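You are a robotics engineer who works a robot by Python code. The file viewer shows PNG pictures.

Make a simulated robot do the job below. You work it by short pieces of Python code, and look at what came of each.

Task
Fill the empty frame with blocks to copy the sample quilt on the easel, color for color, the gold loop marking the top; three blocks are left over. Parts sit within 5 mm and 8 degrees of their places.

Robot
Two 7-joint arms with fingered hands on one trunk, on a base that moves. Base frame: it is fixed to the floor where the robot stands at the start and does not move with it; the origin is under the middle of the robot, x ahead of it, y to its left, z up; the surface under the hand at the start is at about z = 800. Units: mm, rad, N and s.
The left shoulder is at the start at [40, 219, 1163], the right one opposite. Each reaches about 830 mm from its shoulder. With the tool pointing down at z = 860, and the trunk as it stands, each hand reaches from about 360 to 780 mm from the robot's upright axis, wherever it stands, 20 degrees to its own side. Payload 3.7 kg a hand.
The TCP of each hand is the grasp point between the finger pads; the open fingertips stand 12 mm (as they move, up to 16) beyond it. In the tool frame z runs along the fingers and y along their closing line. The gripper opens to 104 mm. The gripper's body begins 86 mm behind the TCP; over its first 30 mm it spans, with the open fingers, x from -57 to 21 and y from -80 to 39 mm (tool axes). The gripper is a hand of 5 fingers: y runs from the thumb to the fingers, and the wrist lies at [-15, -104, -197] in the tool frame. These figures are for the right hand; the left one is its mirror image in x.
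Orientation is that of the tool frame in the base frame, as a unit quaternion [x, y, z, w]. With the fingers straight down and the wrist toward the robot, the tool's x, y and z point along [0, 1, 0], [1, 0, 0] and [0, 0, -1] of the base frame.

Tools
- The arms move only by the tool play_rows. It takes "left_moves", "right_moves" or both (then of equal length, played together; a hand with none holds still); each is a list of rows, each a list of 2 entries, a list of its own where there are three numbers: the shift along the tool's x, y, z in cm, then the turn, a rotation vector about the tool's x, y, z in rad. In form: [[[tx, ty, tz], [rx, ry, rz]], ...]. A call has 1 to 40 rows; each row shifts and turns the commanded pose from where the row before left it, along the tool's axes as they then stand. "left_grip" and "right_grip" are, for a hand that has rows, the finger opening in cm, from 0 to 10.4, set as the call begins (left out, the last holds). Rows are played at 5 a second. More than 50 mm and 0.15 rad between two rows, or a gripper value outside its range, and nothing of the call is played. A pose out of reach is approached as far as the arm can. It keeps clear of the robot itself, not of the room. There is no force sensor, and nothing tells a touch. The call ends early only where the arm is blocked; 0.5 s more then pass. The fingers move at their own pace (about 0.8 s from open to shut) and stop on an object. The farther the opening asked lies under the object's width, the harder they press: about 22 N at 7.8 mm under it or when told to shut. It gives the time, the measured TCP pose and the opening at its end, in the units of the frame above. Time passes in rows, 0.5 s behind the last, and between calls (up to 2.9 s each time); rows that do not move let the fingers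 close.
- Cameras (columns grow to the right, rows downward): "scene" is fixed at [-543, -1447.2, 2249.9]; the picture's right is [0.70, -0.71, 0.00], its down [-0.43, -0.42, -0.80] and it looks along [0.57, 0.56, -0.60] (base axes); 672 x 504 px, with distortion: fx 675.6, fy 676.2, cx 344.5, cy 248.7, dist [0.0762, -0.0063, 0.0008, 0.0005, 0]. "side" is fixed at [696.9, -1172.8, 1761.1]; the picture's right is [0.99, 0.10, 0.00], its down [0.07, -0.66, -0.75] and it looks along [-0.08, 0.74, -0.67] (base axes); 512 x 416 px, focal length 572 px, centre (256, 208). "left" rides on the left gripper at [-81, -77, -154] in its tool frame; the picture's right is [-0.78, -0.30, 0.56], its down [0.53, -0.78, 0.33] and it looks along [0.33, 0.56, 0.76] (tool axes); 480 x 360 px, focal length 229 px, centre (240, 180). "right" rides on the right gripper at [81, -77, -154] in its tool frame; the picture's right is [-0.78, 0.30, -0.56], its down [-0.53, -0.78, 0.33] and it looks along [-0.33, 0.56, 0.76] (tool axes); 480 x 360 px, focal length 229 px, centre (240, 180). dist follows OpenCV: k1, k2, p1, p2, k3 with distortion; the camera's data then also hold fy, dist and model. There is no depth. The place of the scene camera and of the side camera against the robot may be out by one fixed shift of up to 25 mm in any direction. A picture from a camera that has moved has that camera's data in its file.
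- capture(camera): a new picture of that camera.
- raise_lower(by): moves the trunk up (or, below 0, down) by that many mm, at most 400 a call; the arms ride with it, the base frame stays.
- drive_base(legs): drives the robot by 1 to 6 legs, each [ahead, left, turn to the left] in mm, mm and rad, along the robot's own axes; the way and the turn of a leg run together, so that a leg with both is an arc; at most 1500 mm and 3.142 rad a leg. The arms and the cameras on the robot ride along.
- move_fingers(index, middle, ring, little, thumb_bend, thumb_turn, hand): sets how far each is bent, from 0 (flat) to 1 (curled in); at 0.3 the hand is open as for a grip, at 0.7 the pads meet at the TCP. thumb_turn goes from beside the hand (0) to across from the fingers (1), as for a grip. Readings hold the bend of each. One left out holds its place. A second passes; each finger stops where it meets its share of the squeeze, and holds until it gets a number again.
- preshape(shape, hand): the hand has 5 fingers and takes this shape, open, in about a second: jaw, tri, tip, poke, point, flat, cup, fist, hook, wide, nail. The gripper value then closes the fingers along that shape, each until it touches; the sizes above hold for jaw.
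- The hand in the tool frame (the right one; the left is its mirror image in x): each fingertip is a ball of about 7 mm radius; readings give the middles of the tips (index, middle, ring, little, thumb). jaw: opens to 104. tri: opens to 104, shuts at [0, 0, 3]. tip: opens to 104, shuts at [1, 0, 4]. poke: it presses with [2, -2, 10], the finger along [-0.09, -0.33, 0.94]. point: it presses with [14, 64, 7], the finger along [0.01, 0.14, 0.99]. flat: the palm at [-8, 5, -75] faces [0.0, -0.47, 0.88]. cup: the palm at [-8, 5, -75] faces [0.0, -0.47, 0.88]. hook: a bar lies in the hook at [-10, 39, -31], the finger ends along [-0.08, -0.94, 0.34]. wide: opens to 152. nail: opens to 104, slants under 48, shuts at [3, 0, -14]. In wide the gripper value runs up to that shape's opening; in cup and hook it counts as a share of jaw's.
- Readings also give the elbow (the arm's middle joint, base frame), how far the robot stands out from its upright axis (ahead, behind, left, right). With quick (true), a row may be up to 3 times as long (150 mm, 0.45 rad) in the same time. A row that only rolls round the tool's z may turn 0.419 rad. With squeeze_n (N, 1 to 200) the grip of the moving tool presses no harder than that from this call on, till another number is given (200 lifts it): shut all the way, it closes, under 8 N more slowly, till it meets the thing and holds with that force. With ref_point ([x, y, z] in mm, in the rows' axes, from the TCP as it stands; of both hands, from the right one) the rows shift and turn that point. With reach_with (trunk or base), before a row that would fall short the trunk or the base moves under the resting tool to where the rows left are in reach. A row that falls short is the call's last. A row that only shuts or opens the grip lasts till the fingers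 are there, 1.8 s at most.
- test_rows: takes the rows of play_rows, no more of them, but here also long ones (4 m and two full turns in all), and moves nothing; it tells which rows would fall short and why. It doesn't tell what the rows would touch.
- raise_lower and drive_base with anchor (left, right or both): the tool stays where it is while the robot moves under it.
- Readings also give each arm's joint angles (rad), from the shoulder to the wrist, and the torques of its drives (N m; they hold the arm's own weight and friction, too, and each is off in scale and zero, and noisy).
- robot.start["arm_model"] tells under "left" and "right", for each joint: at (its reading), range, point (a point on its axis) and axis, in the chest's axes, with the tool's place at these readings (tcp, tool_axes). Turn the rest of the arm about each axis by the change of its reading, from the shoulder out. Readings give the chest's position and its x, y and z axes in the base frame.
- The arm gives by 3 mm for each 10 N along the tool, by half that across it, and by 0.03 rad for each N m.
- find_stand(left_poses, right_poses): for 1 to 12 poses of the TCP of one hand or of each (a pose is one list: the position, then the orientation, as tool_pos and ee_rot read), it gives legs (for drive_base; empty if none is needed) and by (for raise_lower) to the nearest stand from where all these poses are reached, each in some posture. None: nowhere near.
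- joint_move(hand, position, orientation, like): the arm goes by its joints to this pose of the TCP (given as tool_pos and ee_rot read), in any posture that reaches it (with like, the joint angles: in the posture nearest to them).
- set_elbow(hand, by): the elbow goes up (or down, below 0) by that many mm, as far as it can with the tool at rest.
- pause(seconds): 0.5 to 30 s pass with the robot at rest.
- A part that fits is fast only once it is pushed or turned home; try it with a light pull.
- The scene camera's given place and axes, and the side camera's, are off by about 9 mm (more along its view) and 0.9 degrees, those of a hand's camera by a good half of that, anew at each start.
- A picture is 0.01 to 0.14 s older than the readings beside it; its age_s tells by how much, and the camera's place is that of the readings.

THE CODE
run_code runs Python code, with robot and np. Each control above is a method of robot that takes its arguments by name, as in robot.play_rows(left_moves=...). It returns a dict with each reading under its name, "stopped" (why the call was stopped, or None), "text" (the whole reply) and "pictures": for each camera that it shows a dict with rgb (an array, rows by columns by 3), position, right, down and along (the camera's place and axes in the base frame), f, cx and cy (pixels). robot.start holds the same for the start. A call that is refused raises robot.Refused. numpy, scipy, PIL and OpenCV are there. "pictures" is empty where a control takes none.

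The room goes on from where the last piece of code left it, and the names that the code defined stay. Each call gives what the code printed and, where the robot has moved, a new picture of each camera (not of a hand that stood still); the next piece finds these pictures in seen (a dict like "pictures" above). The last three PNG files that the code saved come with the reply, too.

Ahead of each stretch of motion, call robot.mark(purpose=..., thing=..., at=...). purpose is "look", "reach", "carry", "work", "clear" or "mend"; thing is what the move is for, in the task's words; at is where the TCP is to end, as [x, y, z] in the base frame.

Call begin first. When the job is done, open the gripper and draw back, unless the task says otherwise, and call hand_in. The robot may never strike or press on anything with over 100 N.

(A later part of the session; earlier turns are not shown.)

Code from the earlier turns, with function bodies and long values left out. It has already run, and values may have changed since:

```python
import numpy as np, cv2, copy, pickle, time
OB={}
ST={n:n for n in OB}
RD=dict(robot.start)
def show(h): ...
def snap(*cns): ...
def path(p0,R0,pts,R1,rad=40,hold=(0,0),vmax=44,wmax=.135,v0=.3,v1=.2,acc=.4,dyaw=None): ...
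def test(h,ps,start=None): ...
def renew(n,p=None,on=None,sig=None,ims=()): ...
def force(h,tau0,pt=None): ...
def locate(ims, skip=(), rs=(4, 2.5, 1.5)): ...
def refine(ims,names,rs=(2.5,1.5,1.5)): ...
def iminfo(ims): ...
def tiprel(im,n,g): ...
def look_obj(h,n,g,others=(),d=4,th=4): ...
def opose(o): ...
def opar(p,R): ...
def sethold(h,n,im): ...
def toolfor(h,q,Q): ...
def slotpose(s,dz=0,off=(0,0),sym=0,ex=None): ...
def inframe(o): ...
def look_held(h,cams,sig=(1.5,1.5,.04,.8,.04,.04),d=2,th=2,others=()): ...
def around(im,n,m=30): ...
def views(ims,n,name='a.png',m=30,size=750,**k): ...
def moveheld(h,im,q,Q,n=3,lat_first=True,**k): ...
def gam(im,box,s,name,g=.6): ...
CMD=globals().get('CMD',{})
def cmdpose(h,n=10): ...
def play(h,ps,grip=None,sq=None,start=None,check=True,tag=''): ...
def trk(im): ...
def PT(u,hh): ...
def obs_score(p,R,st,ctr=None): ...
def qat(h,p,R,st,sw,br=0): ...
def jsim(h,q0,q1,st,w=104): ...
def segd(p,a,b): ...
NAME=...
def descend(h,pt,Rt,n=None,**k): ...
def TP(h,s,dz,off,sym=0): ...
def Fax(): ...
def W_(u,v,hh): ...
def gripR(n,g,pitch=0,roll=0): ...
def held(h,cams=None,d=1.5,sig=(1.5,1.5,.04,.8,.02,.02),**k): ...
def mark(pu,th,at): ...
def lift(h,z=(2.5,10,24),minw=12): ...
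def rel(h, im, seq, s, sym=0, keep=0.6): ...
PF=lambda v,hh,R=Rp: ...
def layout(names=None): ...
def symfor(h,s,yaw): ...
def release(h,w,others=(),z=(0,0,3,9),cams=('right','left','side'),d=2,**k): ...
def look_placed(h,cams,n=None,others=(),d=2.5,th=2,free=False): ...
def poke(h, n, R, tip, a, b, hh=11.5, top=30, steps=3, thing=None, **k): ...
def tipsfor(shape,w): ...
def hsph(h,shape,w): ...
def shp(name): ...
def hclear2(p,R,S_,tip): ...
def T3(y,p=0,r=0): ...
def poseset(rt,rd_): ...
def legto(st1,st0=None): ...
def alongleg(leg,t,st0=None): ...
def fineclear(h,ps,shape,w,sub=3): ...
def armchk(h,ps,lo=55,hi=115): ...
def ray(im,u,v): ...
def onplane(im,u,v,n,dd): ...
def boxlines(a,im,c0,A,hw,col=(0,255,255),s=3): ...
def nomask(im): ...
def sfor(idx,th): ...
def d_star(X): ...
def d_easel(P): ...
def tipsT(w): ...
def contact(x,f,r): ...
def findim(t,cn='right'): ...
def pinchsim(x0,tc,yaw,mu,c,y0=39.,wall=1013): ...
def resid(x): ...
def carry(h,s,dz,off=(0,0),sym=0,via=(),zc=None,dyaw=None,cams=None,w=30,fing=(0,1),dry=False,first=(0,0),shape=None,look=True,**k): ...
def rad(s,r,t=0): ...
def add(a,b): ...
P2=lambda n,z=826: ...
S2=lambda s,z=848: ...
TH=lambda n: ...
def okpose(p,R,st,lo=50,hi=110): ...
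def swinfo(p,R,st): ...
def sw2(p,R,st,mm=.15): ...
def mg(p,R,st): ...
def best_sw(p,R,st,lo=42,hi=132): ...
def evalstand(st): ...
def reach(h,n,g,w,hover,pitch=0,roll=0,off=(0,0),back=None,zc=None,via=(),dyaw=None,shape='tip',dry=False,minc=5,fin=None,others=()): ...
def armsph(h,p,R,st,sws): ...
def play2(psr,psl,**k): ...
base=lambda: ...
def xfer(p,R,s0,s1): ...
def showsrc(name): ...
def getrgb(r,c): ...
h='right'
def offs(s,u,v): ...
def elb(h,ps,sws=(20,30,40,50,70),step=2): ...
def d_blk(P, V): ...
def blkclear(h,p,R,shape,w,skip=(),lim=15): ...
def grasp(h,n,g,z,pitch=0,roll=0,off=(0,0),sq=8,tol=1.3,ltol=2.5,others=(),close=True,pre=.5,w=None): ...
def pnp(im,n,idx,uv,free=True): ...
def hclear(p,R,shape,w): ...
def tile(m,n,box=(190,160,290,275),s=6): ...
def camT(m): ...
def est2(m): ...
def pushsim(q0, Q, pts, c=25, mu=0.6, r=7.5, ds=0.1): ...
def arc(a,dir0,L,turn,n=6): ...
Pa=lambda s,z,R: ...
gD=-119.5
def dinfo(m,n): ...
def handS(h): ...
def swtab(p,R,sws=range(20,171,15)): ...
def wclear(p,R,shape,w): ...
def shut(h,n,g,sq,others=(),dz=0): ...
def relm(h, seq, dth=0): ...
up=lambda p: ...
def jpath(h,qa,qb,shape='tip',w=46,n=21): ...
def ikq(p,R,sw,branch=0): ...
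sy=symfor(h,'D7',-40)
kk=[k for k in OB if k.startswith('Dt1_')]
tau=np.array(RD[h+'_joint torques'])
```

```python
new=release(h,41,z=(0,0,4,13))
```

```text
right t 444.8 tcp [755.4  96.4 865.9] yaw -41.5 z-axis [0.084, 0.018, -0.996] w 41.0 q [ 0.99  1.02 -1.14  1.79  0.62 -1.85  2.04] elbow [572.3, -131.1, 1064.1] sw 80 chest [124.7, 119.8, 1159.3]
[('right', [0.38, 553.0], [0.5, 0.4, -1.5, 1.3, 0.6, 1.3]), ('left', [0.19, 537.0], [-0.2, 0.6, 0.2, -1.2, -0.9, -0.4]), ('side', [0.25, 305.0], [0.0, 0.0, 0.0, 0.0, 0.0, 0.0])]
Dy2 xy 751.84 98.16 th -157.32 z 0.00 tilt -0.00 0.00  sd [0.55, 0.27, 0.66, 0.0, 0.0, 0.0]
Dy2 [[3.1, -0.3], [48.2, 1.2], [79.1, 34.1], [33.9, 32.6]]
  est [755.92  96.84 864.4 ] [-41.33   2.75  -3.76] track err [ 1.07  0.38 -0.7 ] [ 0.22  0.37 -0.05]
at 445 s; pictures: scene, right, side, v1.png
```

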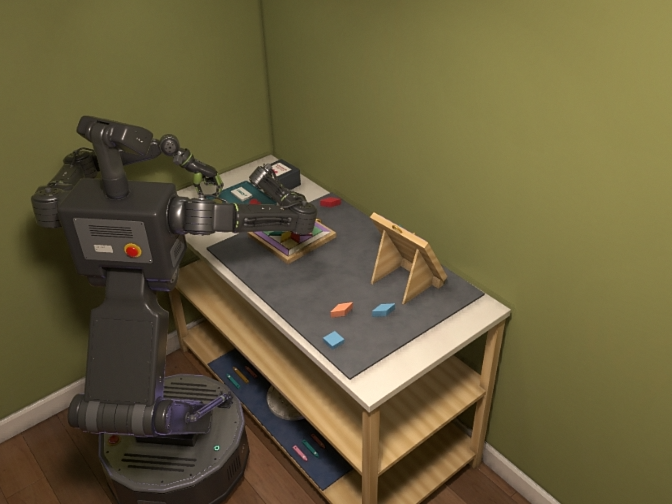

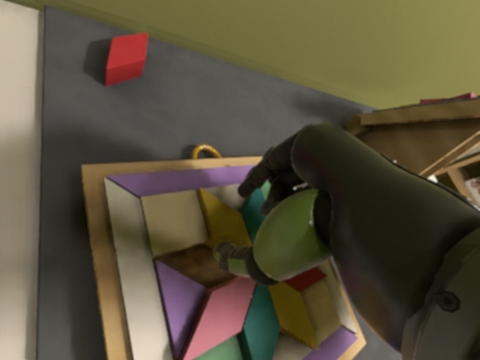

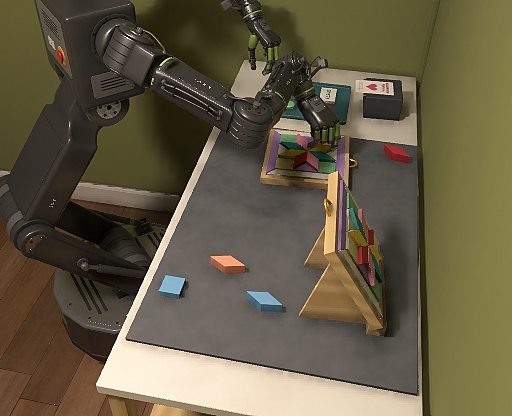

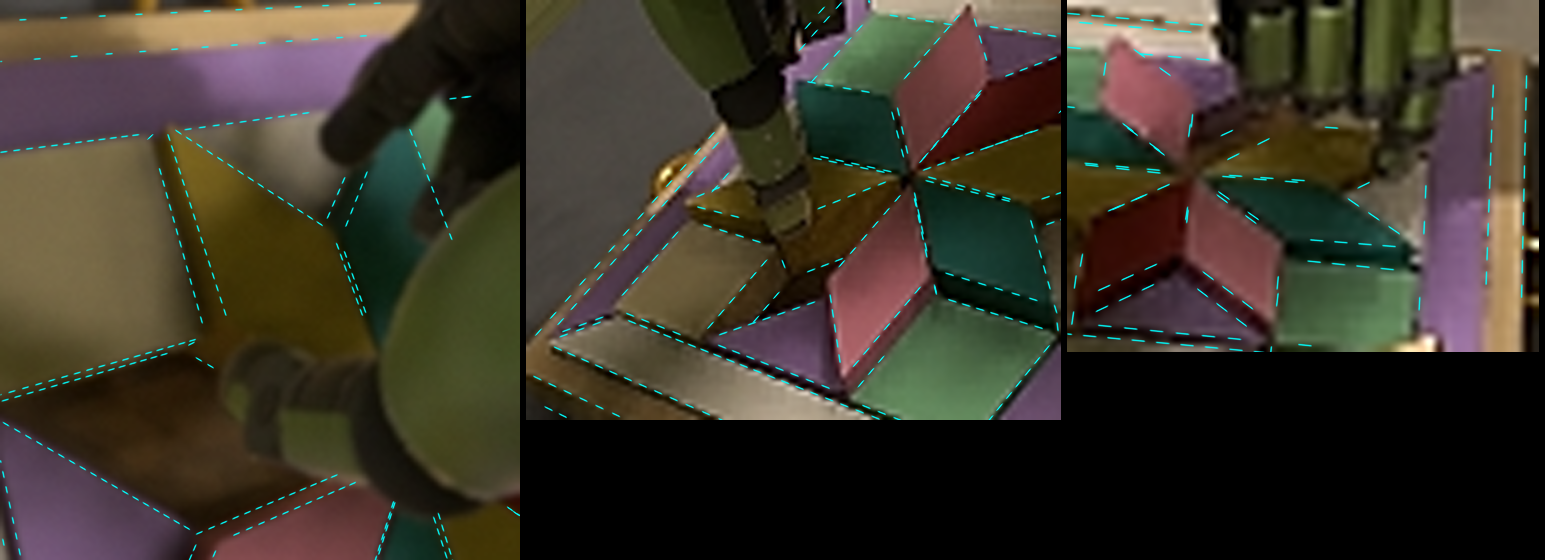

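```python
pD,rD=4.5,0
ps=reach(h,'Dr2',gD,46,43,pitch=pD,roll=rD,off=(2,1.3),zc=886,dry=True); print([blkclear(h,p,R,'tip',46,lim=10) for p,R in ps])
im=reach(h,'Dr2',gD,46,43,pitch=pD,roll=rD,off=(2,1.3),zc=886); views([im],'Dr2','v1.png',m=70,size=800)
new=snap('left','side'); nm=['Dt1','Dp1','Dy2','Sc2','Tp2','Tw1']
for m in nm: renew(m,ims=new,sig=[.7,.7,.02,1e-3,1e-5,1e-5])
locate(new); sd=refine(new,nm); iminfo(new); layout(nm); views(new,'F','a.png',m=10,size=900)
```

```text
rows 13 clear (array([298.1,  33.1]), array([13.67, 11.67]))
[(416, 46), (423, 55), (440, 62), (453, 67), (466, 72), (479, 78), (493, 84), (509, 93), (528, 104), (551, 114), (575, 112), (583, 110), (584, 110), (590, 106)]
every row is in reach
right fingertips at the last pose, as now bent (base frame): [[981.0, 148.0, 850.0], [951.0, 126.0, 899.0], [953.0, 110.0, 907.0], [956.0, 100.0, 913.0], [929.0, 127.0, 847.0]]
[{}, {}, {}, {}, {}, {}, {}, {}, {}, {}, {}, {}, {}]
rows 13 clear (array([298.1,  33.1]), array([13.67, 11.67]))
[(416, 46), (423, 55), (440, 62), (453, 67), (466, 72), (479, 78), (493, 84), (509, 93), (528, 104), (551, 114), (575, 112), (583, 110), (584, 110), (590, 106)]
right t 447.6 tcp [957.6 136.7 852.4] yaw 21.7 z-axis [0.069, 0.03, -0.997] w 44.7 q [ 1.16  0.82 -1.1   0.78  1.08 -0.78  0.28] elbow [593.6, -66.4, 1075.7] sw 76 chest [126.6, 119.6, 1155.7]
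[[-0.1, 29.8, 3.6], [-8.0, -3.1, -48.3], [-25.3, -6.5, -56.0], [-35.7, -7.9, -61.2], [-0.3, -31.4, 3.1]]
[('right', [0.46, 55.0], [0.0, 0.0, -0.7, 0.1, 0.0, 0.0])]
Dr2 xy 954.78 133.25 th 140.77 z -0.00 tilt 0.00 -0.00  sd [1.35, 1.17, 0.52, 0.0, 0.0, 0.0]
est [957.6  136.7  851.69] [21.69  4.19 -0.07] tips (along pinch, left, up) [[33.9, 2.3, 40.9], [-2.7, -5.9, 90.3], [-27.2, 1.7, 36.9]]
  moved [ 0.43 -2.02 -0.36]
  est [957.6  136.7  851.69] [21.69  4.19 -0.07] track err [ 1.87 -0.51 -0.67] [-0.04  0.31  0.05]
[('left', [0.17, 575.0], [-0.1, 0.7, 0.2, -1.1, -0.9, -0.4]), ('side', [0.23, 348.0], [0.0, 0.0, 0.0, 0.0, 0.0, 0.0])]
Dt1 [[0.7, -0.6], [33.0, -32.1], [78.2, -31.6], [45.9, -0.0]]
Dp1 [[-33.4, 78.9], [-33.8, 33.8], [-2.2, 1.5], [-1.8, 46.7]]
Dy2 [[3.0, -0.0], [48.2, 1.2], [79.3, 33.9], [34.1, 32.8]]
Sc2 [[34.4, 34.0], [80.0, 33.8], [80.2, 79.5], [34.6, 79.7]]
Tp2 [[-32.3, 78.7], [-0.4, 46.6], [31.7, 78.6]]
Tw1 [[79.6, 33.0], [47.7, 0.9], [79.8, -31.0]]
at 448 s; pictures: scene, right, side, v1.png, a.png
```

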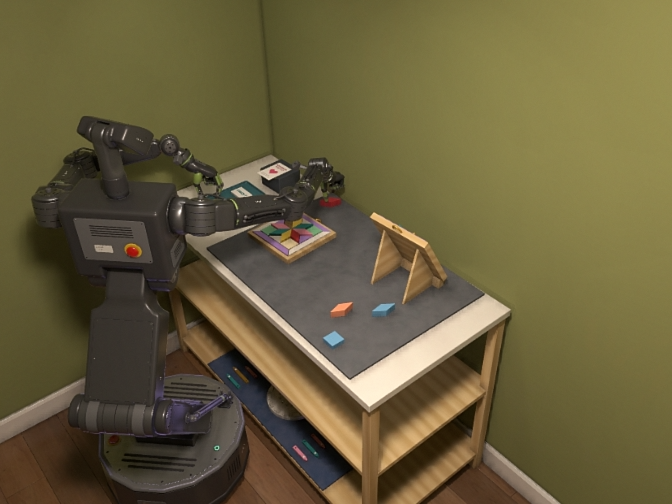

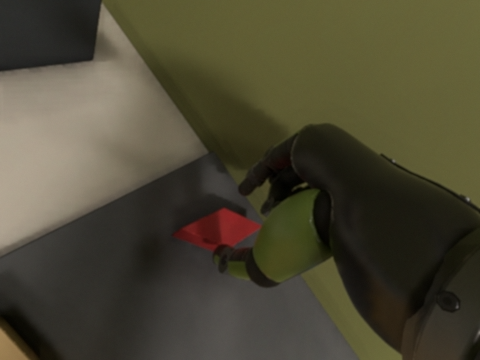

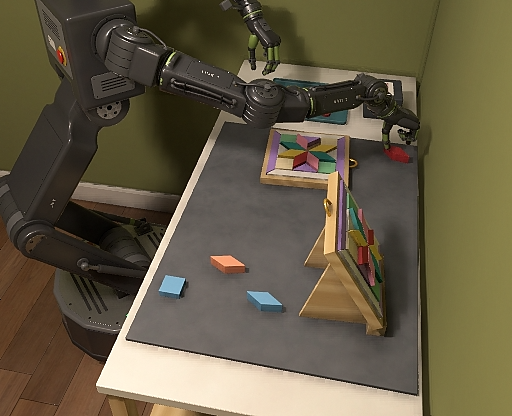

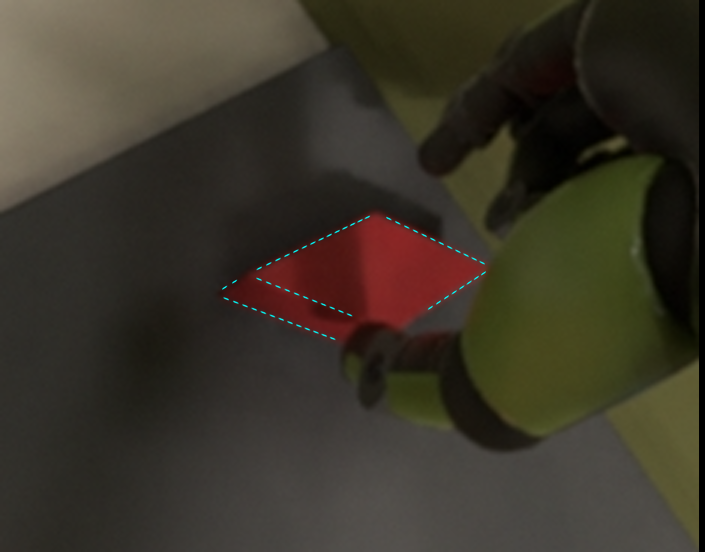

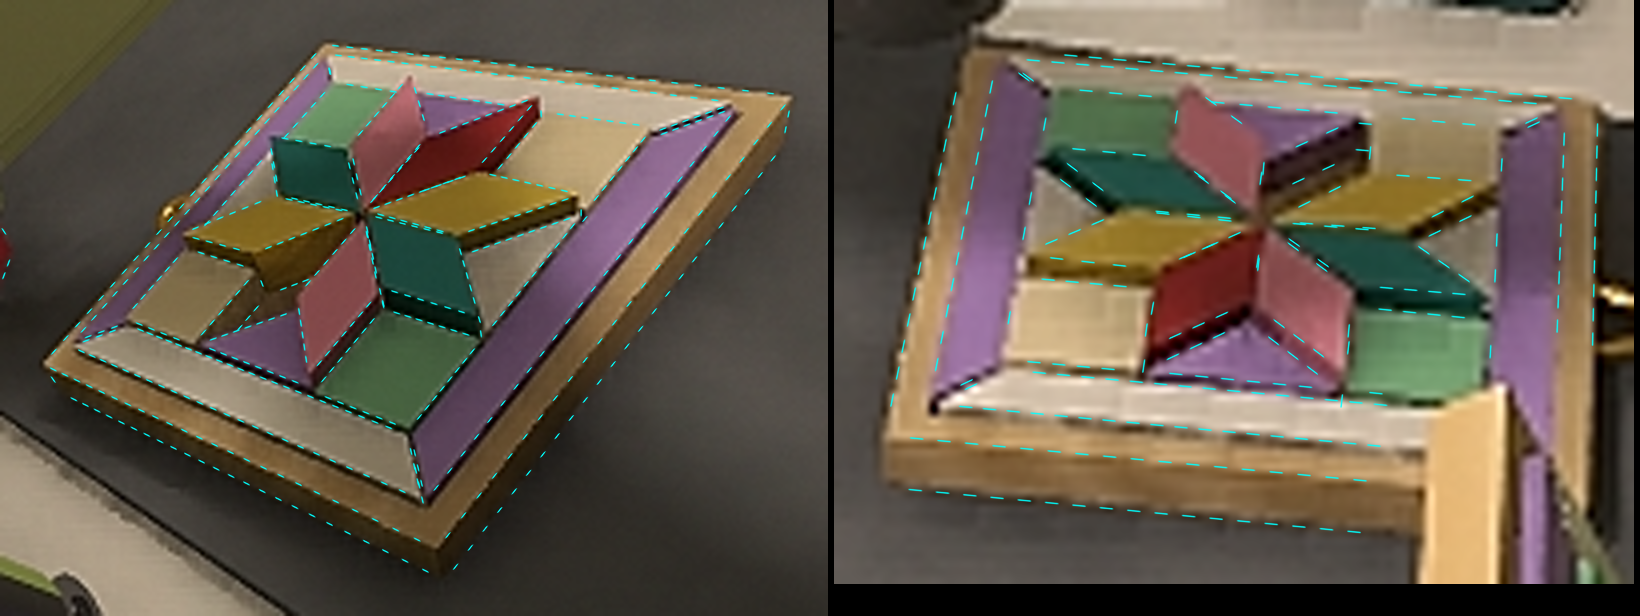

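```python
im=grasp(h,'Dr2',gD,22.6,pitch=pD,roll=rD,off=(2,1.3),sq=6,pre=.7,close=False); print(*dinfo(im,'Dr2')); views([im],'Dr2','v1.png',m=50,size=800)
```

```text
[('right', [0.26, 62.0], [0.0, -0.0, -0.5, 0.0, 0.1, 0.0])]
Dr2 xy 954.82 133.47 th 141.48 z -0.00 tilt 0.00 -0.00  sd [1.3, 1.15, 0.61, 0.0, 0.0, 0.0]
est [954.5  134.8  830.77] [21.15  4.11 -0.06] tips (along pinch, left, up) [[30.2, 0.8, 20.0], [-6.5, -6.6, 69.4], [-30.9, 1.5, 16.1]]
  est [954.5  134.8  830.77] [21.15  4.11 -0.06] track err [-0.36 -0.74 -1.66] [-0.09  0.39 -0.12]
  force [ 1.12  0.93 -1.07]
w 44.7 pinch-normal -7.8 index,thumb (normal,left,up) [[29.9, -3.3, 21.8], [-30.6, 4.8, 17.9]]
at 449 s; pictures: scene, right, side, v1.png
```

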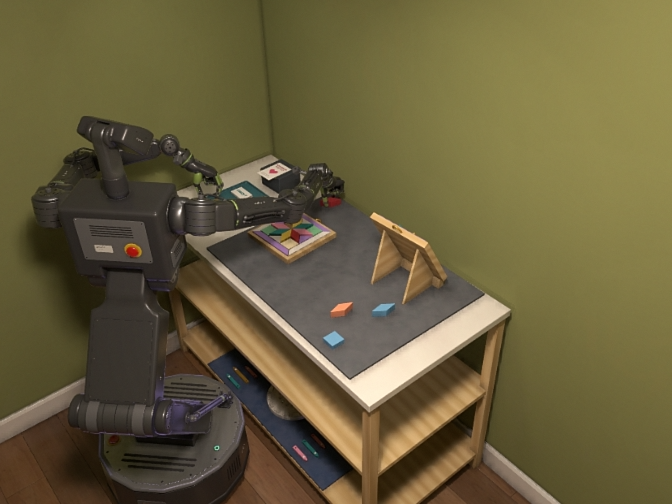

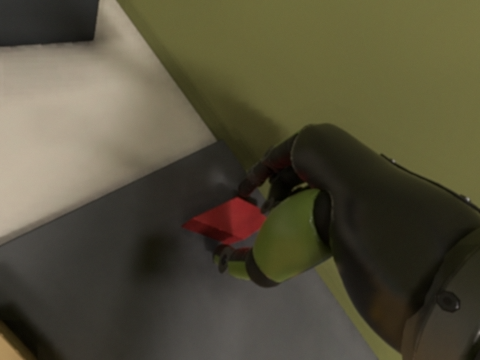

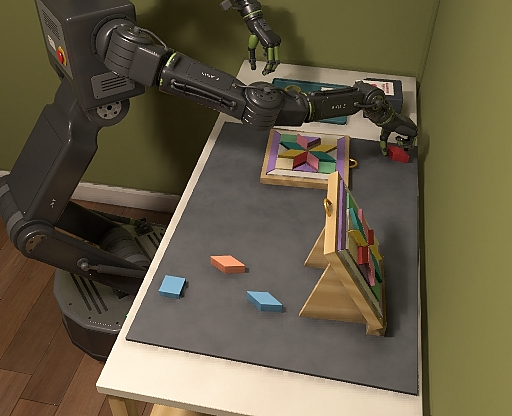

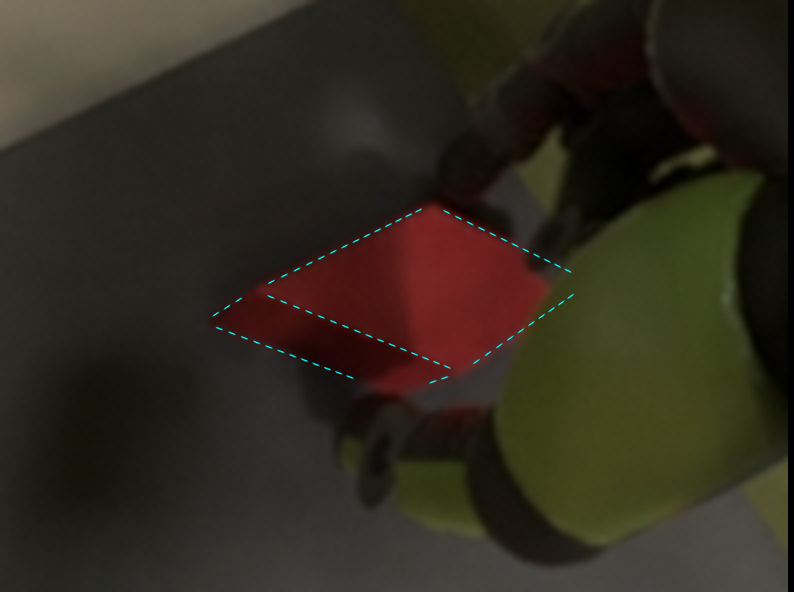

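```python
im=shut(h,'Dr2',gD,6); print(*dinfo(im,'Dr2'))
assert 23<RD['right_width']<34
lift(h,z=(2.5,10),minw=23); show(h); new=held(h,('right','side'),d=1.5,sig=(1.5,1.5,.05,1,.05,.05)); print(*dinfo(new[0],'Dr2'))
sy=symfor(h,'D6',-54)
ps=carry(h,'D6',28,off=offs('D6',17,40.3),sym=sy,zc=884,dry=True)
for p,R in ps[::2]: print(p.round(),swtab(p,R,range(5,141,15)))
```

```text
right t 450.5 tcp [954.6 134.7 831.4] yaw 21.2 z-axis [0.068, 0.029, -0.997] w 27.5 q [ 1.13  0.8  -1.1   0.75  1.07 -0.74  0.29] elbow [593.4, -62.4, 1068.2] sw 78 chest [126.6, 119.7, 1155.7]
[[-0.5, 20.1, 4.2], [-8.1, -3.1, -53.8], [-25.5, -7.2, -59.7], [-36.4, -8.2, -65.8], [0.1, -23.4, 3.1]]
[('right', [0.34, 48.0], [-0.0, -0.0, -0.1, -0.0, 0.1, -0.0])]
Dr2 xy 954.22 133.50 th 140.14 z -0.00 tilt 0.00 -0.00  sd [1.34, 1.17, 0.74, 0.0, 0.0, 0.0]
est [954.6  134.7  831.28] [21.14  4.1  -0.05] tips (along pinch, left, up) [[21.1, 0.7, 19.2], [-6.1, -7.2, 75.4], [-22.3, 0.9, 17.2]]
  in hand [-1.01 -2.35 21.81]
w 27.5 pinch-normal -6.5 index,thumb (normal,left,up) [[21.0, -2.3, 21.0], [-22.2, 3.2, 19.0]]
width 27.1 [[-0.5, 20.1, 4.2], [-9.2, -2.4, -59.0]] [0.1, -23.4, 3.1]
right t 451.4 tcp [955.2 135.8 842. ] yaw 21.2 z-axis [0.068, 0.029, -0.997] w 27.1 q [ 1.16  0.82 -1.15  0.78  1.09 -0.75  0.32] elbow [593.6, -66.5, 1075.1] sw 80 chest [126.5, 119.6, 1156.0]
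[('right', [0.27, 50.0], [0.4, -0.2, 0.5, -0.0, -0.0, 0.0]), ('side', [0.22, 346.0], [0.0, 0.0, 0.0, 0.0, 0.0, 0.0])]
Dr2 xy 954.23 135.36 th 139.31 z 819.86 tilt -0.12 -0.89  sd [0.89, 0.98, 0.79, 0.75, 1.65, 1.3]
  vs predicted [-0.62  0.75 -0.77 -0.22 -0.17 -0.82]
  est [955.57 135.59 842.55] [21.07  4.18 -0.08] track err [0.71 0.05 0.12] [-0.04  0.32 -0.19]
  in hand [ 0.24 -2.98 22.53]
  bottom [[209.8, 86.4, -5.2], [231.4, 46.7, -4.8], [274.7, 33.9, -4.1], [253.1, 73.6, -4.5]]
w 27.1 pinch-normal -5.8 index,thumb (normal,left,up) [[21.5, -2.1, 19.7], [-21.7, 2.9, 18.2]]
rows 14 clear (array([298.5,  34. ]), array([0., 0.])) 47 to [729.12 120.7  875.15] [-52.46   3.4   -0.51]
[(580, 110), (576, 112), (553, 114), (527, 101), (508, 90), (494, 82), (483, 77), (474, 73), (467, 70), (461, 68), (453, 65), (444, 61), (433, 55), (433, 53)]
every row is in reach
right fingertips at the last pose, as now bent (base frame): [[741.0, 104.0, 872.0], [717.0, 119.0, 933.0], [702.0, 112.0, 938.0], [692.0, 105.0, 943.0], [714.0, 138.0, 870.0]]
[955. 136. 849.] m [0.83, 0.92, 1.01, 1.1, 1.17, 1.21, 1.02, 0.68, 0.35, 0.04] cl [89, 98, 107, 115, 121, 126, 128, 127, 124, 120]
[936. 134. 884.] m [0.79, 0.81, 0.86, 0.93, 1.01, 1.12, 0.98, 0.59, 0.24, -0.07] cl [84, 94, 109, 120, 129, 134, 136, 135, 130, 122]
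[890. 131. 884.] m [0.61, 0.6, 0.62, 0.67, 0.75, 0.84, 0.96, 0.53, 0.16, 0.01] cl [48, 58, 78, 107, 132, 139, 142, 139, 132, 121]
[852. 129. 884.] m [0.44, 0.4, 0.39, 0.42, 0.48, 0.57, 0.69, 0.5, 0.14, 0.05] cl [31, 41, 64, 96, 130, 138, 141, 138, 129, 116]
[814. 126. 884.] m [0.26, 0.18, 0.15, 0.16, 0.22, 0.31, 0.43, 0.5, 0.15, 0.06] cl [22, 33, 56, 90, 126, 135, 137, 134, 125, 111]
[769. 123. 884.] m [0.05, -0.05, -0.1, -0.09, -0.03, 0.07, 0.21, 0.38, 0.17, 0.01] cl [14, 25, 50, 85, 122, 131, 134, 130, 120, 105]
[730. 121. 879.] m [-0.07, -0.18, -0.24, -0.23, -0.17, -0.05, 0.11, 0.29, 0.17, -0.02] cl [2, 14, 39, 76, 121, 131, 133, 129, 118, 102]
at 451 s; pictures: scene, right, side, v1.png
```

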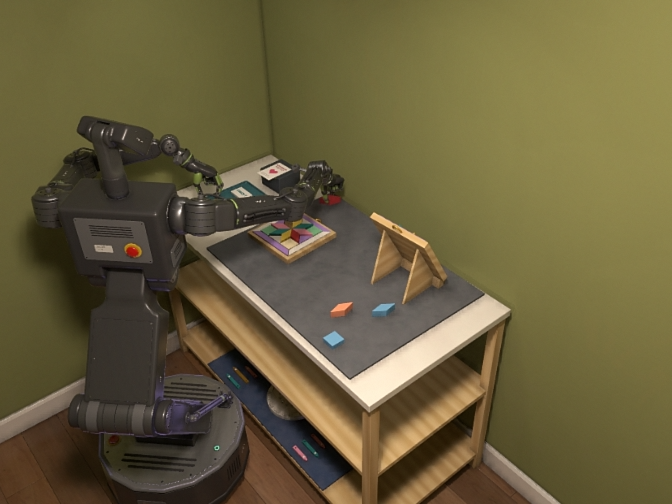

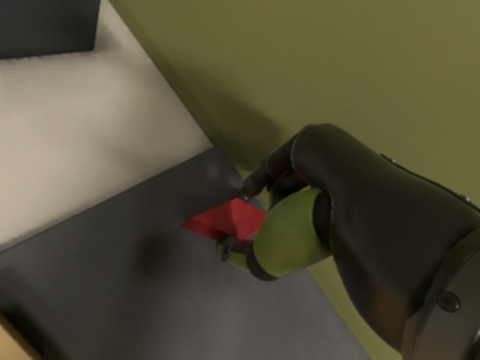

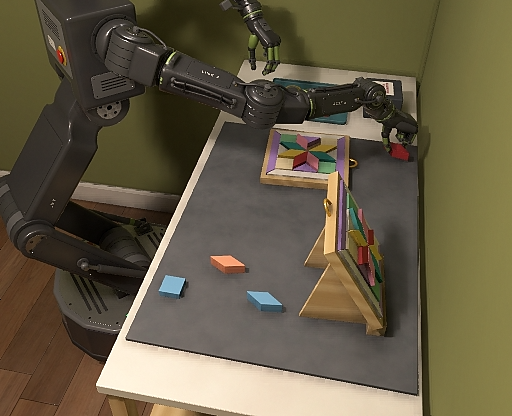

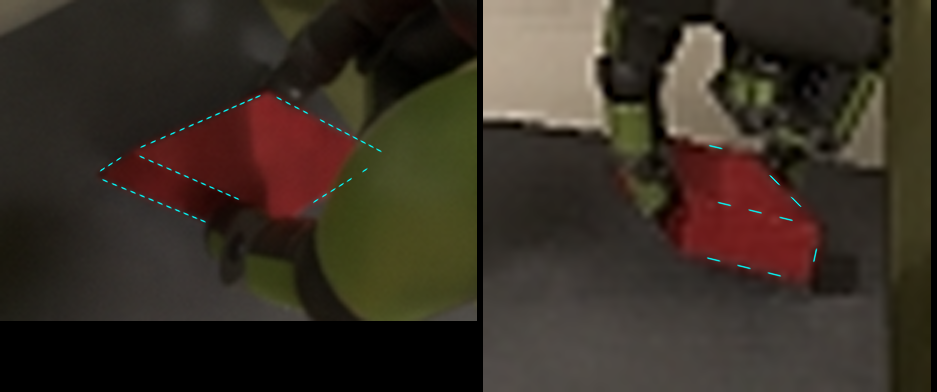

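```python
new=carry(h,'D6',28.5,off=offs('D6',17.5,41.3),sym=sy,zc=884,sig=(1.5,1.5,.05,1,.05,.05)); print(*dinfo(new[0],'Dr2'))
```

```text
rows 14 clear (array([298.5,  34. ]), array([0., 0.])) 47 to [729.65 121.68 875.65] [-52.46   3.4   -0.51]
[(580, 110), (576, 112), (553, 114), (528, 101), (509, 90), (494, 83), (483, 77), (475, 74), (468, 71), (462, 68), (454, 65), (445, 61), (434, 55), (434, 53)]
right t 454.9 tcp [729.8 122.1 876.6] yaw -52.7 z-axis [0.037, -0.042, -0.998] w 27.0 q [ 1.24  0.9  -1.4   1.71  0.84 -2.    2.29] elbow [590.1, -85.0, 1095.2] sw 86 chest [124.6, 120.7, 1160.1]
[[-0.5, 20.1, 4.2], [-9.2, -2.4, -59.0], [-25.0, -5.2, -64.3], [-36.8, -4.7, -70.6], [0.1, -23.4, 3.1]]
[('right', [0.29, 502.0], [1.0, -0.8, -0.6, 1.0, 0.1, 0.5]), ('left', [0.2, 512.0], [-0.3, 0.6, 0.4, -0.7, -0.7, -0.1]), ('side', [0.24, 318.0], [0.0, 0.0, 0.0, 0.0, 0.0, 0.0])]
Dr2 xy 728.00 123.04 th 66.02 z 853.30 tilt 0.52 -1.08  sd [0.58, 0.58, 0.69, 0.46, 1.06, 1.41]
  vs predicted [-2.01  0.11  0.23 -0.04  0.42 -1.42]
  est [730.81 121.33 876.  ] [-52.45   3.11  -0.3 ] track err [ 1.16 -0.36  0.35] [0.1  0.34 0.01]
  in hand [-1.3 -4.3 22.5]
  bottom [[32.3, 79.7, 29.5], [0.5, 47.6, 28.6], [0.7, 2.4, 28.1], [32.5, 34.5, 29.0]]
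w 27.0 pinch-normal -5.9 index,thumb (normal,left,up) [[21.8, -2.3, 19.7], [-21.4, 2.8, 18.6]]
at 455 s; pictures: scene, right, side, v1.png
```

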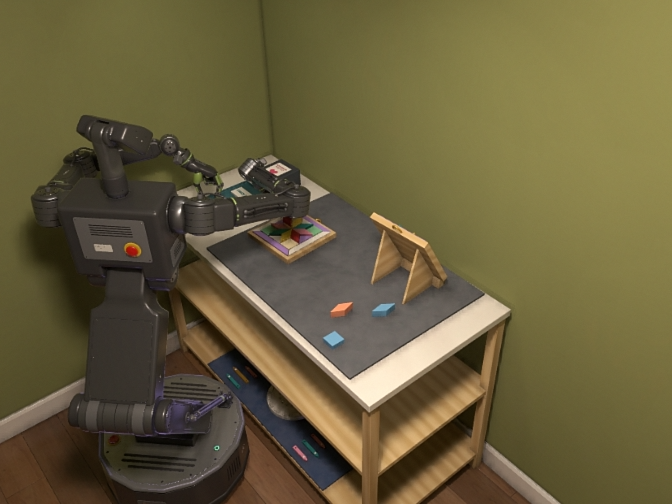

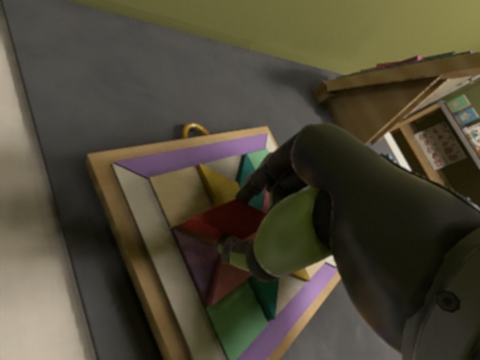

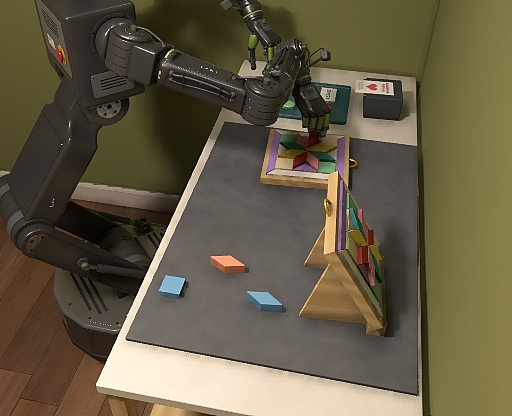

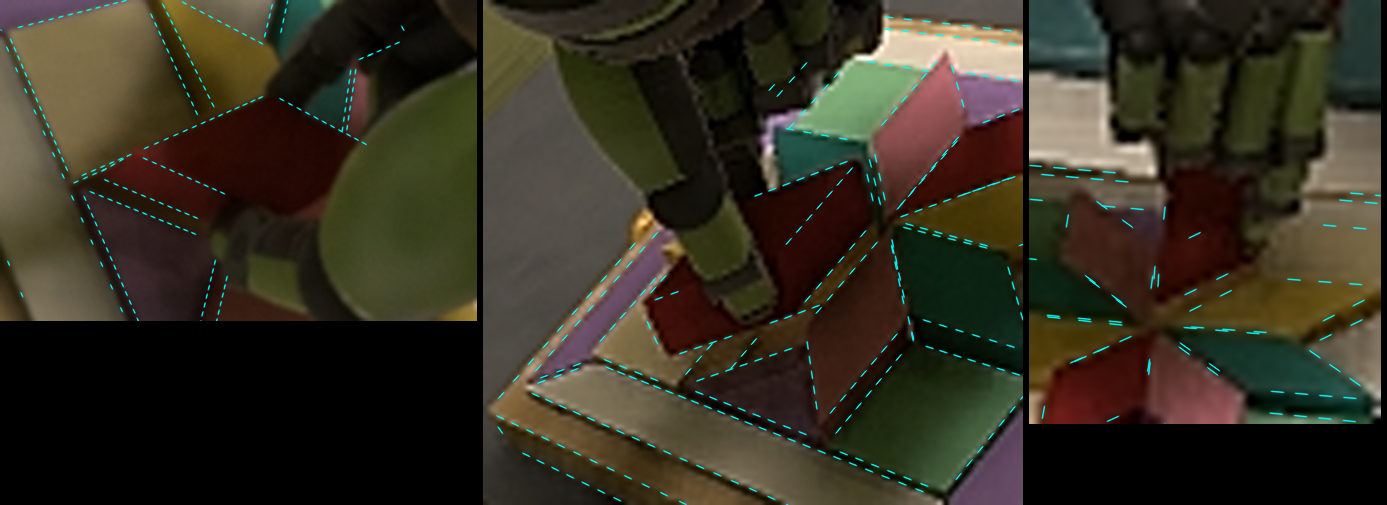

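```python
tau=np.array(RD[h+'_joint torques']); play(h,relm(h,[[0,-.1,-3],[0,-.4,-7.5],[-.1,-1.2,-10],[-.1,-1.4,-10.5]],-.2)); show(h); print(force(h,tau)[0])
new=held(h,d=1.2,sig=(1.5,1.5,.03,1,.02,.02))
for dz in (12,11,10,9):
    p,R=TP(h,'D6',dz,offs('D6',16.3,39.2),sy); print(dz,blkclear(h,p,R,handS(h),30,skip=('Dr2',),lim=6),blkclear(h,p,R,'tip',42,skip=('Dr2',),lim=6))
```

```text
right t 455.9 tcp [730.5 120.2 865. ] yaw -52.7 z-axis [0.039, -0.04, -0.998] w 27.0 q [ 1.28  0.9  -1.49  1.7   0.87 -1.95  2.33] elbow [597.7, -86.4, 1096.1] sw 88 chest [125.9, 122.1, 1156.8]
[ 0.36 -0.82 -0.94]
[('right', [0.32, 504.0], [-0.3, -0.4, -0.2, 0.8, -0.8, 0.8]), ('left', [0.19, 492.0], [-0.1, 0.7, 0.3, -0.8, -0.9, -0.3]), ('side', [0.23, 311.0], [0.0, 0.0, 0.0, 0.0, 0.0, 0.0])]
Dr2 xy 728.00 120.86 th 65.31 z 841.72 tilt 0.60 -0.66  sd [0.51, 0.59, 0.72, 0.55, 0.85, 0.98]
  vs predicted [ 0.66 -0.7  -0.63 -0.4   0.02  0.31]
  est [730.18 119.82 864.83] [-52.52   2.99  -0.26] track err [ 0.68 -0.46 -0.32] [0.17 0.44 0.14]
  in hand [-1.2  -3.36 22.95]
  bottom [[32.9, 77.3, 17.8], [0.7, 45.6, 17.1], [0.3, 0.4, 16.6], [32.5, 32.1, 17.3]]
12 {'Dp1': 5.1, 'Dy2': 1.2} {'Dp1': 5.4, 'Dy2': 1.8}
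11 {'Dp1': 4.6, 'Dy2': 0.2} {'Dp1': 4.9, 'Dy2': 0.8}
10 {'Dp1': 4.1, 'Tp2': 5.0, 'Dy2': -0.8} {'Dp1': 4.4, 'Tp2': 5.1, 'Dy2': -0.2}
9 {'Dp1': 3.7, 'Tp2': 4.0, 'Dy2': -1.8} {'Dp1': 4.0, 'Tp2': 4.1, 'Dy2': -1.2}
at 456 s; pictures: scene, right, side, v1.png
```

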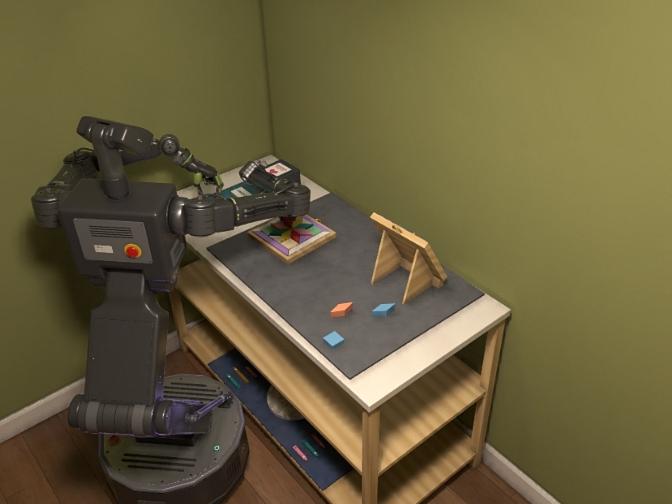

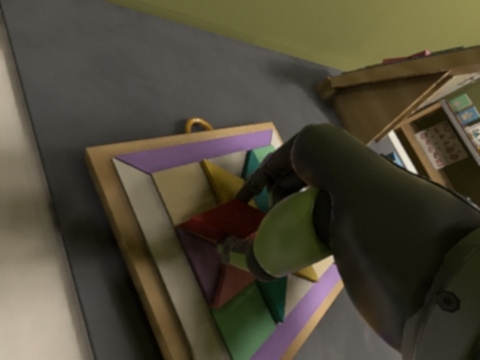

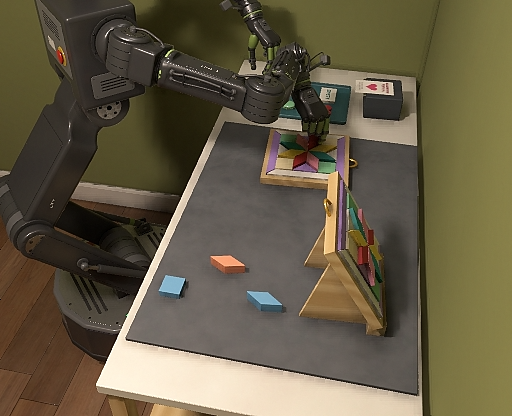

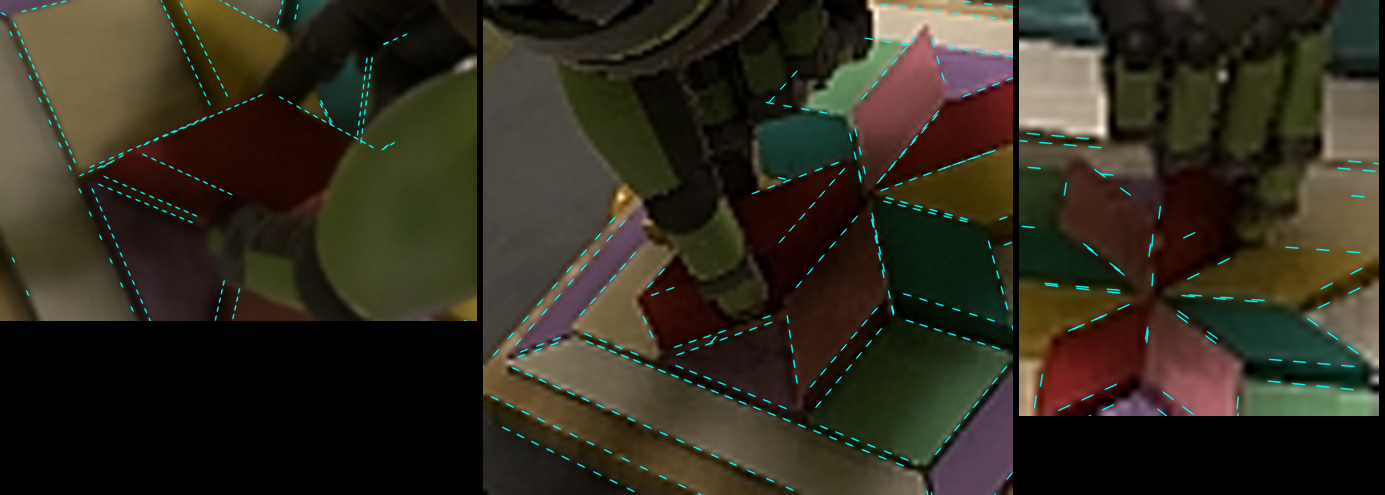

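```python
tau=np.array(RD[h+'_joint torques']); play(h,relm(h,[[-.1,.1,-3],[-.2,.2,-5.5],[-.2,.3,-6.3]],.4)); show(h); print(force(h,tau)[0])
new=held(h,d=1.2,sig=(1.5,1.5,.03,1,.02,.02))
```

```text
right t 456.9 tcp [729.2 120.7 859.4] yaw -52.4 z-axis [0.037, -0.04, -0.999] w 27.5 q [ 1.27  0.9  -1.49  1.7   0.87 -1.94  2.33] elbow [598.2, -83.8, 1095.6] sw 88 chest [125.7, 122.2, 1156.8]
[1.44 0.08 1.36]
[('right', [0.29, 479.0], [0.5, -1.0, -0.1, 0.5, -0.4, -0.1]), ('left', [0.2, 485.0], [-0.2, 0.6, 0.3, -0.7, -1.0, -0.5]), ('side', [0.22, 312.0], [0.0, 0.0, 0.0, 0.0, 0.0, 0.0])]
Dr2 xy 727.09 121.24 th 65.37 z 836.21 tilt 0.36 -0.75  sd [0.53, 0.61, 0.76, 0.57, 0.89, 1.02]
  vs predicted [-0.52  0.5  -0.02  0.05 -0.25  0.07]
  est [729.73 119.7  859.28] [-52.45   3.08  -0.39] track err [ 0.42 -0.9   0.43] [ 0.18  0.29 -0.19]
  in hand [-1.31 -4.07 22.88]
  bottom [[31.9, 77.7, 12.2], [-0.3, 46.0, 11.6], [-0.6, 0.8, 11.3], [31.6, 32.5, 11.9]]
at 457 s; pictures: scene, right, side, v1.png
```

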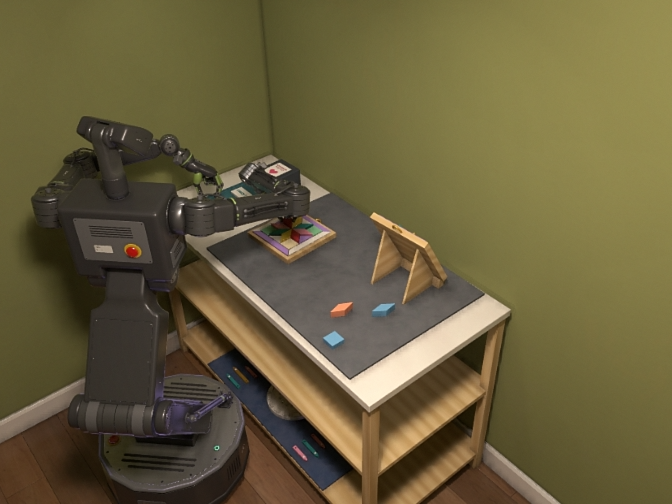

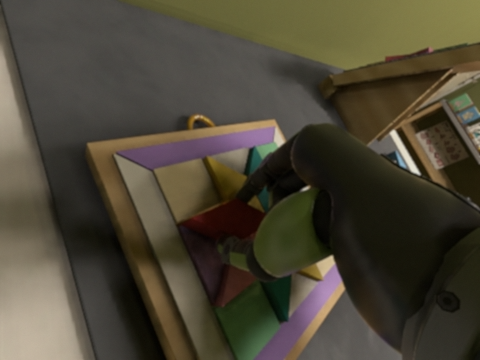

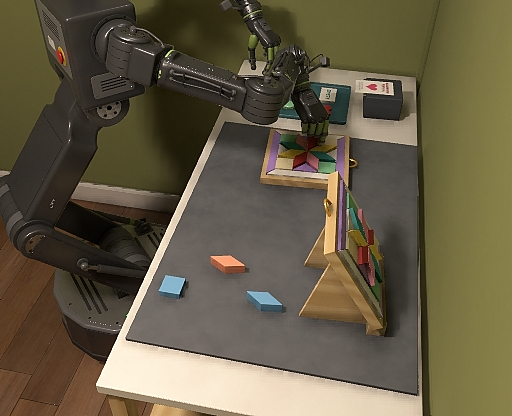

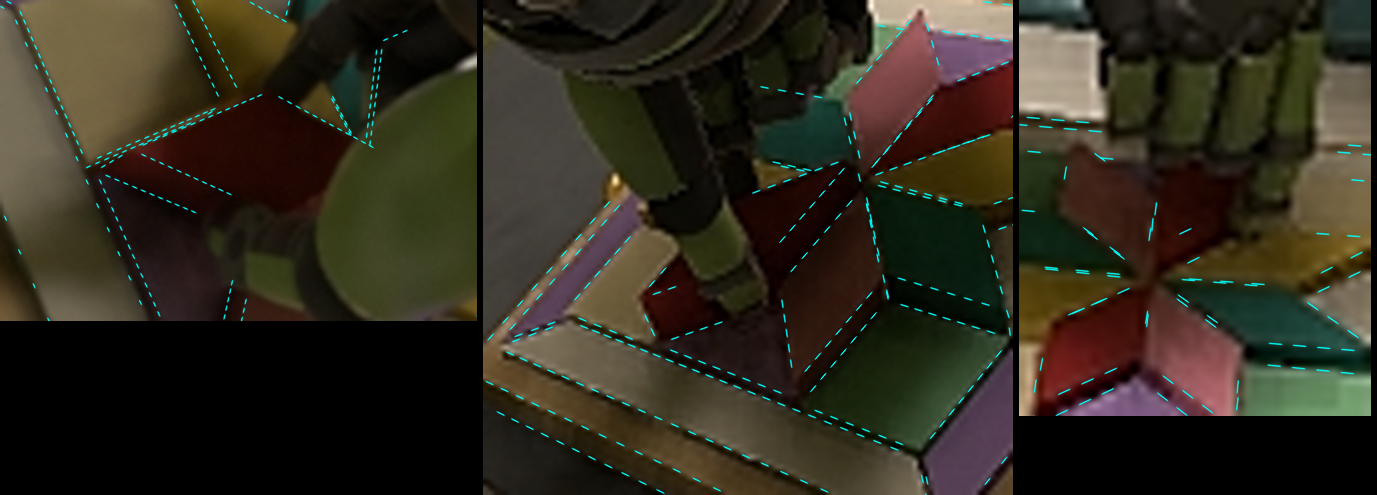

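```python
new=release(h,40,z=(0,0,3,9),free=True); V=inframe(OB[ST['Dr2']]); print(V.round(1).tolist())
```

```text
right t 458.8 tcp [729.5 121.2 867.3] yaw -52.4 z-axis [0.037, -0.04, -0.999] w 41.8 q [ 1.28  0.9  -1.48  1.7   0.87 -1.96  2.32] elbow [595.9, -86.9, 1097.1] sw 88 chest [125.8, 122.3, 1156.8]
[('right', [0.32, 502.0], [1.1, -0.5, -0.2, 0.8, -0.9, -0.4]), ('left', [0.21, 495.0], [-0.2, 0.5, 0.3, -0.7, -0.9, -0.6]), ('side', [0.22, 314.0], [0.0, 0.0, 0.0, 0.0, 0.0, 0.0])]
Dr2 xy 729.35 121.67 th 64.09 z -1.06 tilt 0.64 -2.71  sd [0.81, 0.93, 0.68, 0.51, 1.33, 1.92]
Dr2 [[33.9, 77.5], [1.0, 46.5], [-0.3, 1.4], [32.6, 32.3]]
  est [730.63 120.75 867.12] [-52.45   3.05  -0.3 ] track err [ 1.31  0.15 -0.74] [ 0.14  0.38 -0.19]
[[33.9, 77.5, 23.6], [1.0, 46.5, 21.7], [-0.3, 1.4, 21.1], [32.6, 32.3, 23.0], [35.0, 77.8, 0.2], [2.1, 46.8, -1.7], [0.8, 1.7, -2.3], [33.7, 32.6, -0.4]]
at 459 s; pictures: scene, right, side, v1.png
```

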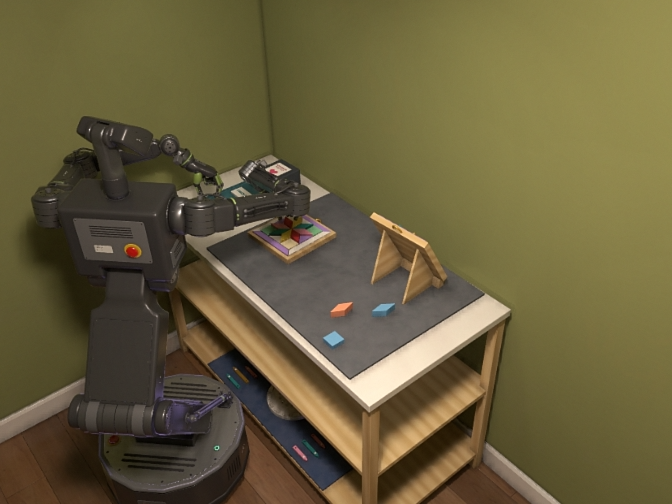

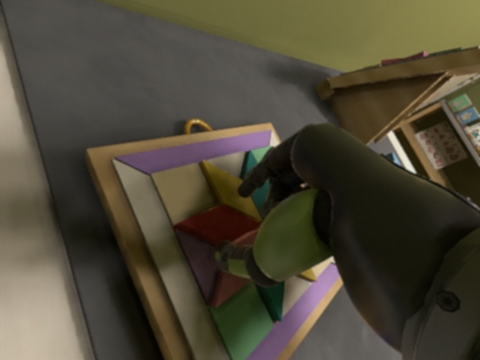

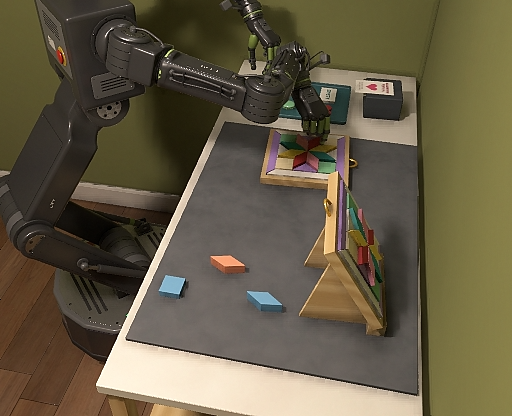

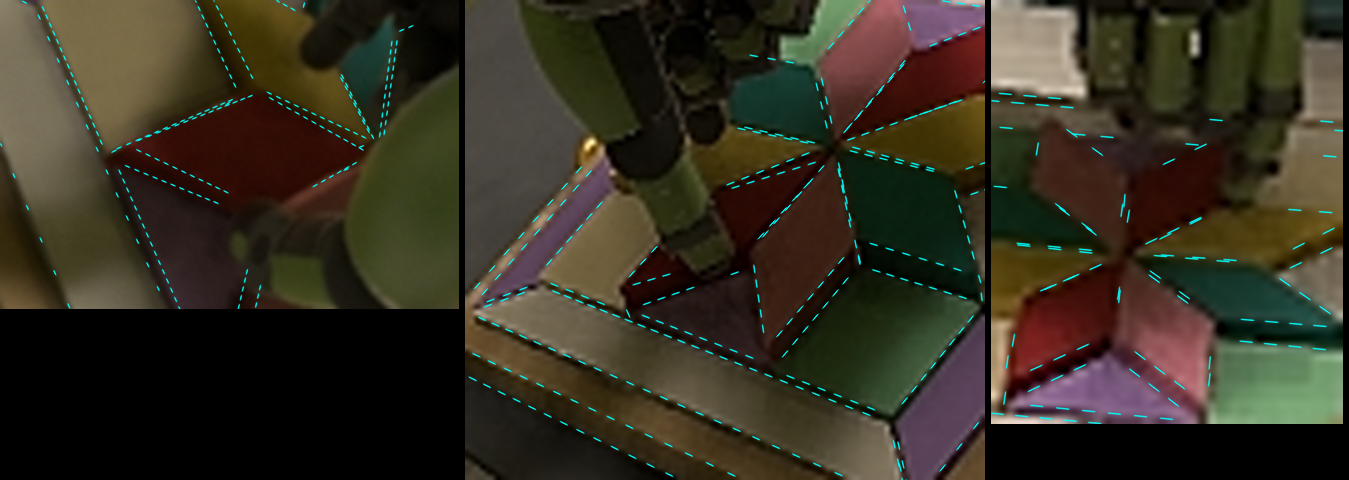

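```python
p0,R0=CMD[h]; Re=T3(30,0,0); pe=np.array([640,-115,955.])
ps=path(p0,R0,[p0+[0,-3,45],pe],Re,rad=[30],hold=(10,5),v0=.25,v1=.2)
print(len(ps),fineclear(h,ps,'tip',90),test(h,ps)[:120]); armchk(h,ps,50,130); print([blkclear(h,p,R,'tip',90,lim=8) for p,R in ps[:4]])
assert fineclear(h,ps,'tip',90)[0].min()>40
mark('clear',NAME['Dr'],pe); play(h,ps,grip=90); show(h)
new=snap('left','right','side','scene')
```

```text
14 (array([122.6, 254.5]), array([13.67,  1.67])) every row is in reach
right fingertips at the last pose, as now bent (base frame): [[664.0, -101.0, 951.0], [641.0, -125
[(431, 87), (414, 93), (381, 93), (352, 89), (328, 86), (309, 85), (295, 84), (285, 85), (280, 86), (281, 88), (286, 92), (297, 97), (306, 103), (308, 105)]
[{}, {}, {}, {}]
right t 462.1 tcp [ 640.8 -113.7  957. ] yaw 29.7 z-axis [-0.003, 0.002, -1.0] w 89.7 q [ 1.34  2.24 -1.48  2.22  1.51 -0.78  0.2 ] elbow [313.9, -341.4, 1200.5] sw 100 chest [123.3, 117.6, 1155.5]
at 462 s; pictures: scene, right, side
```

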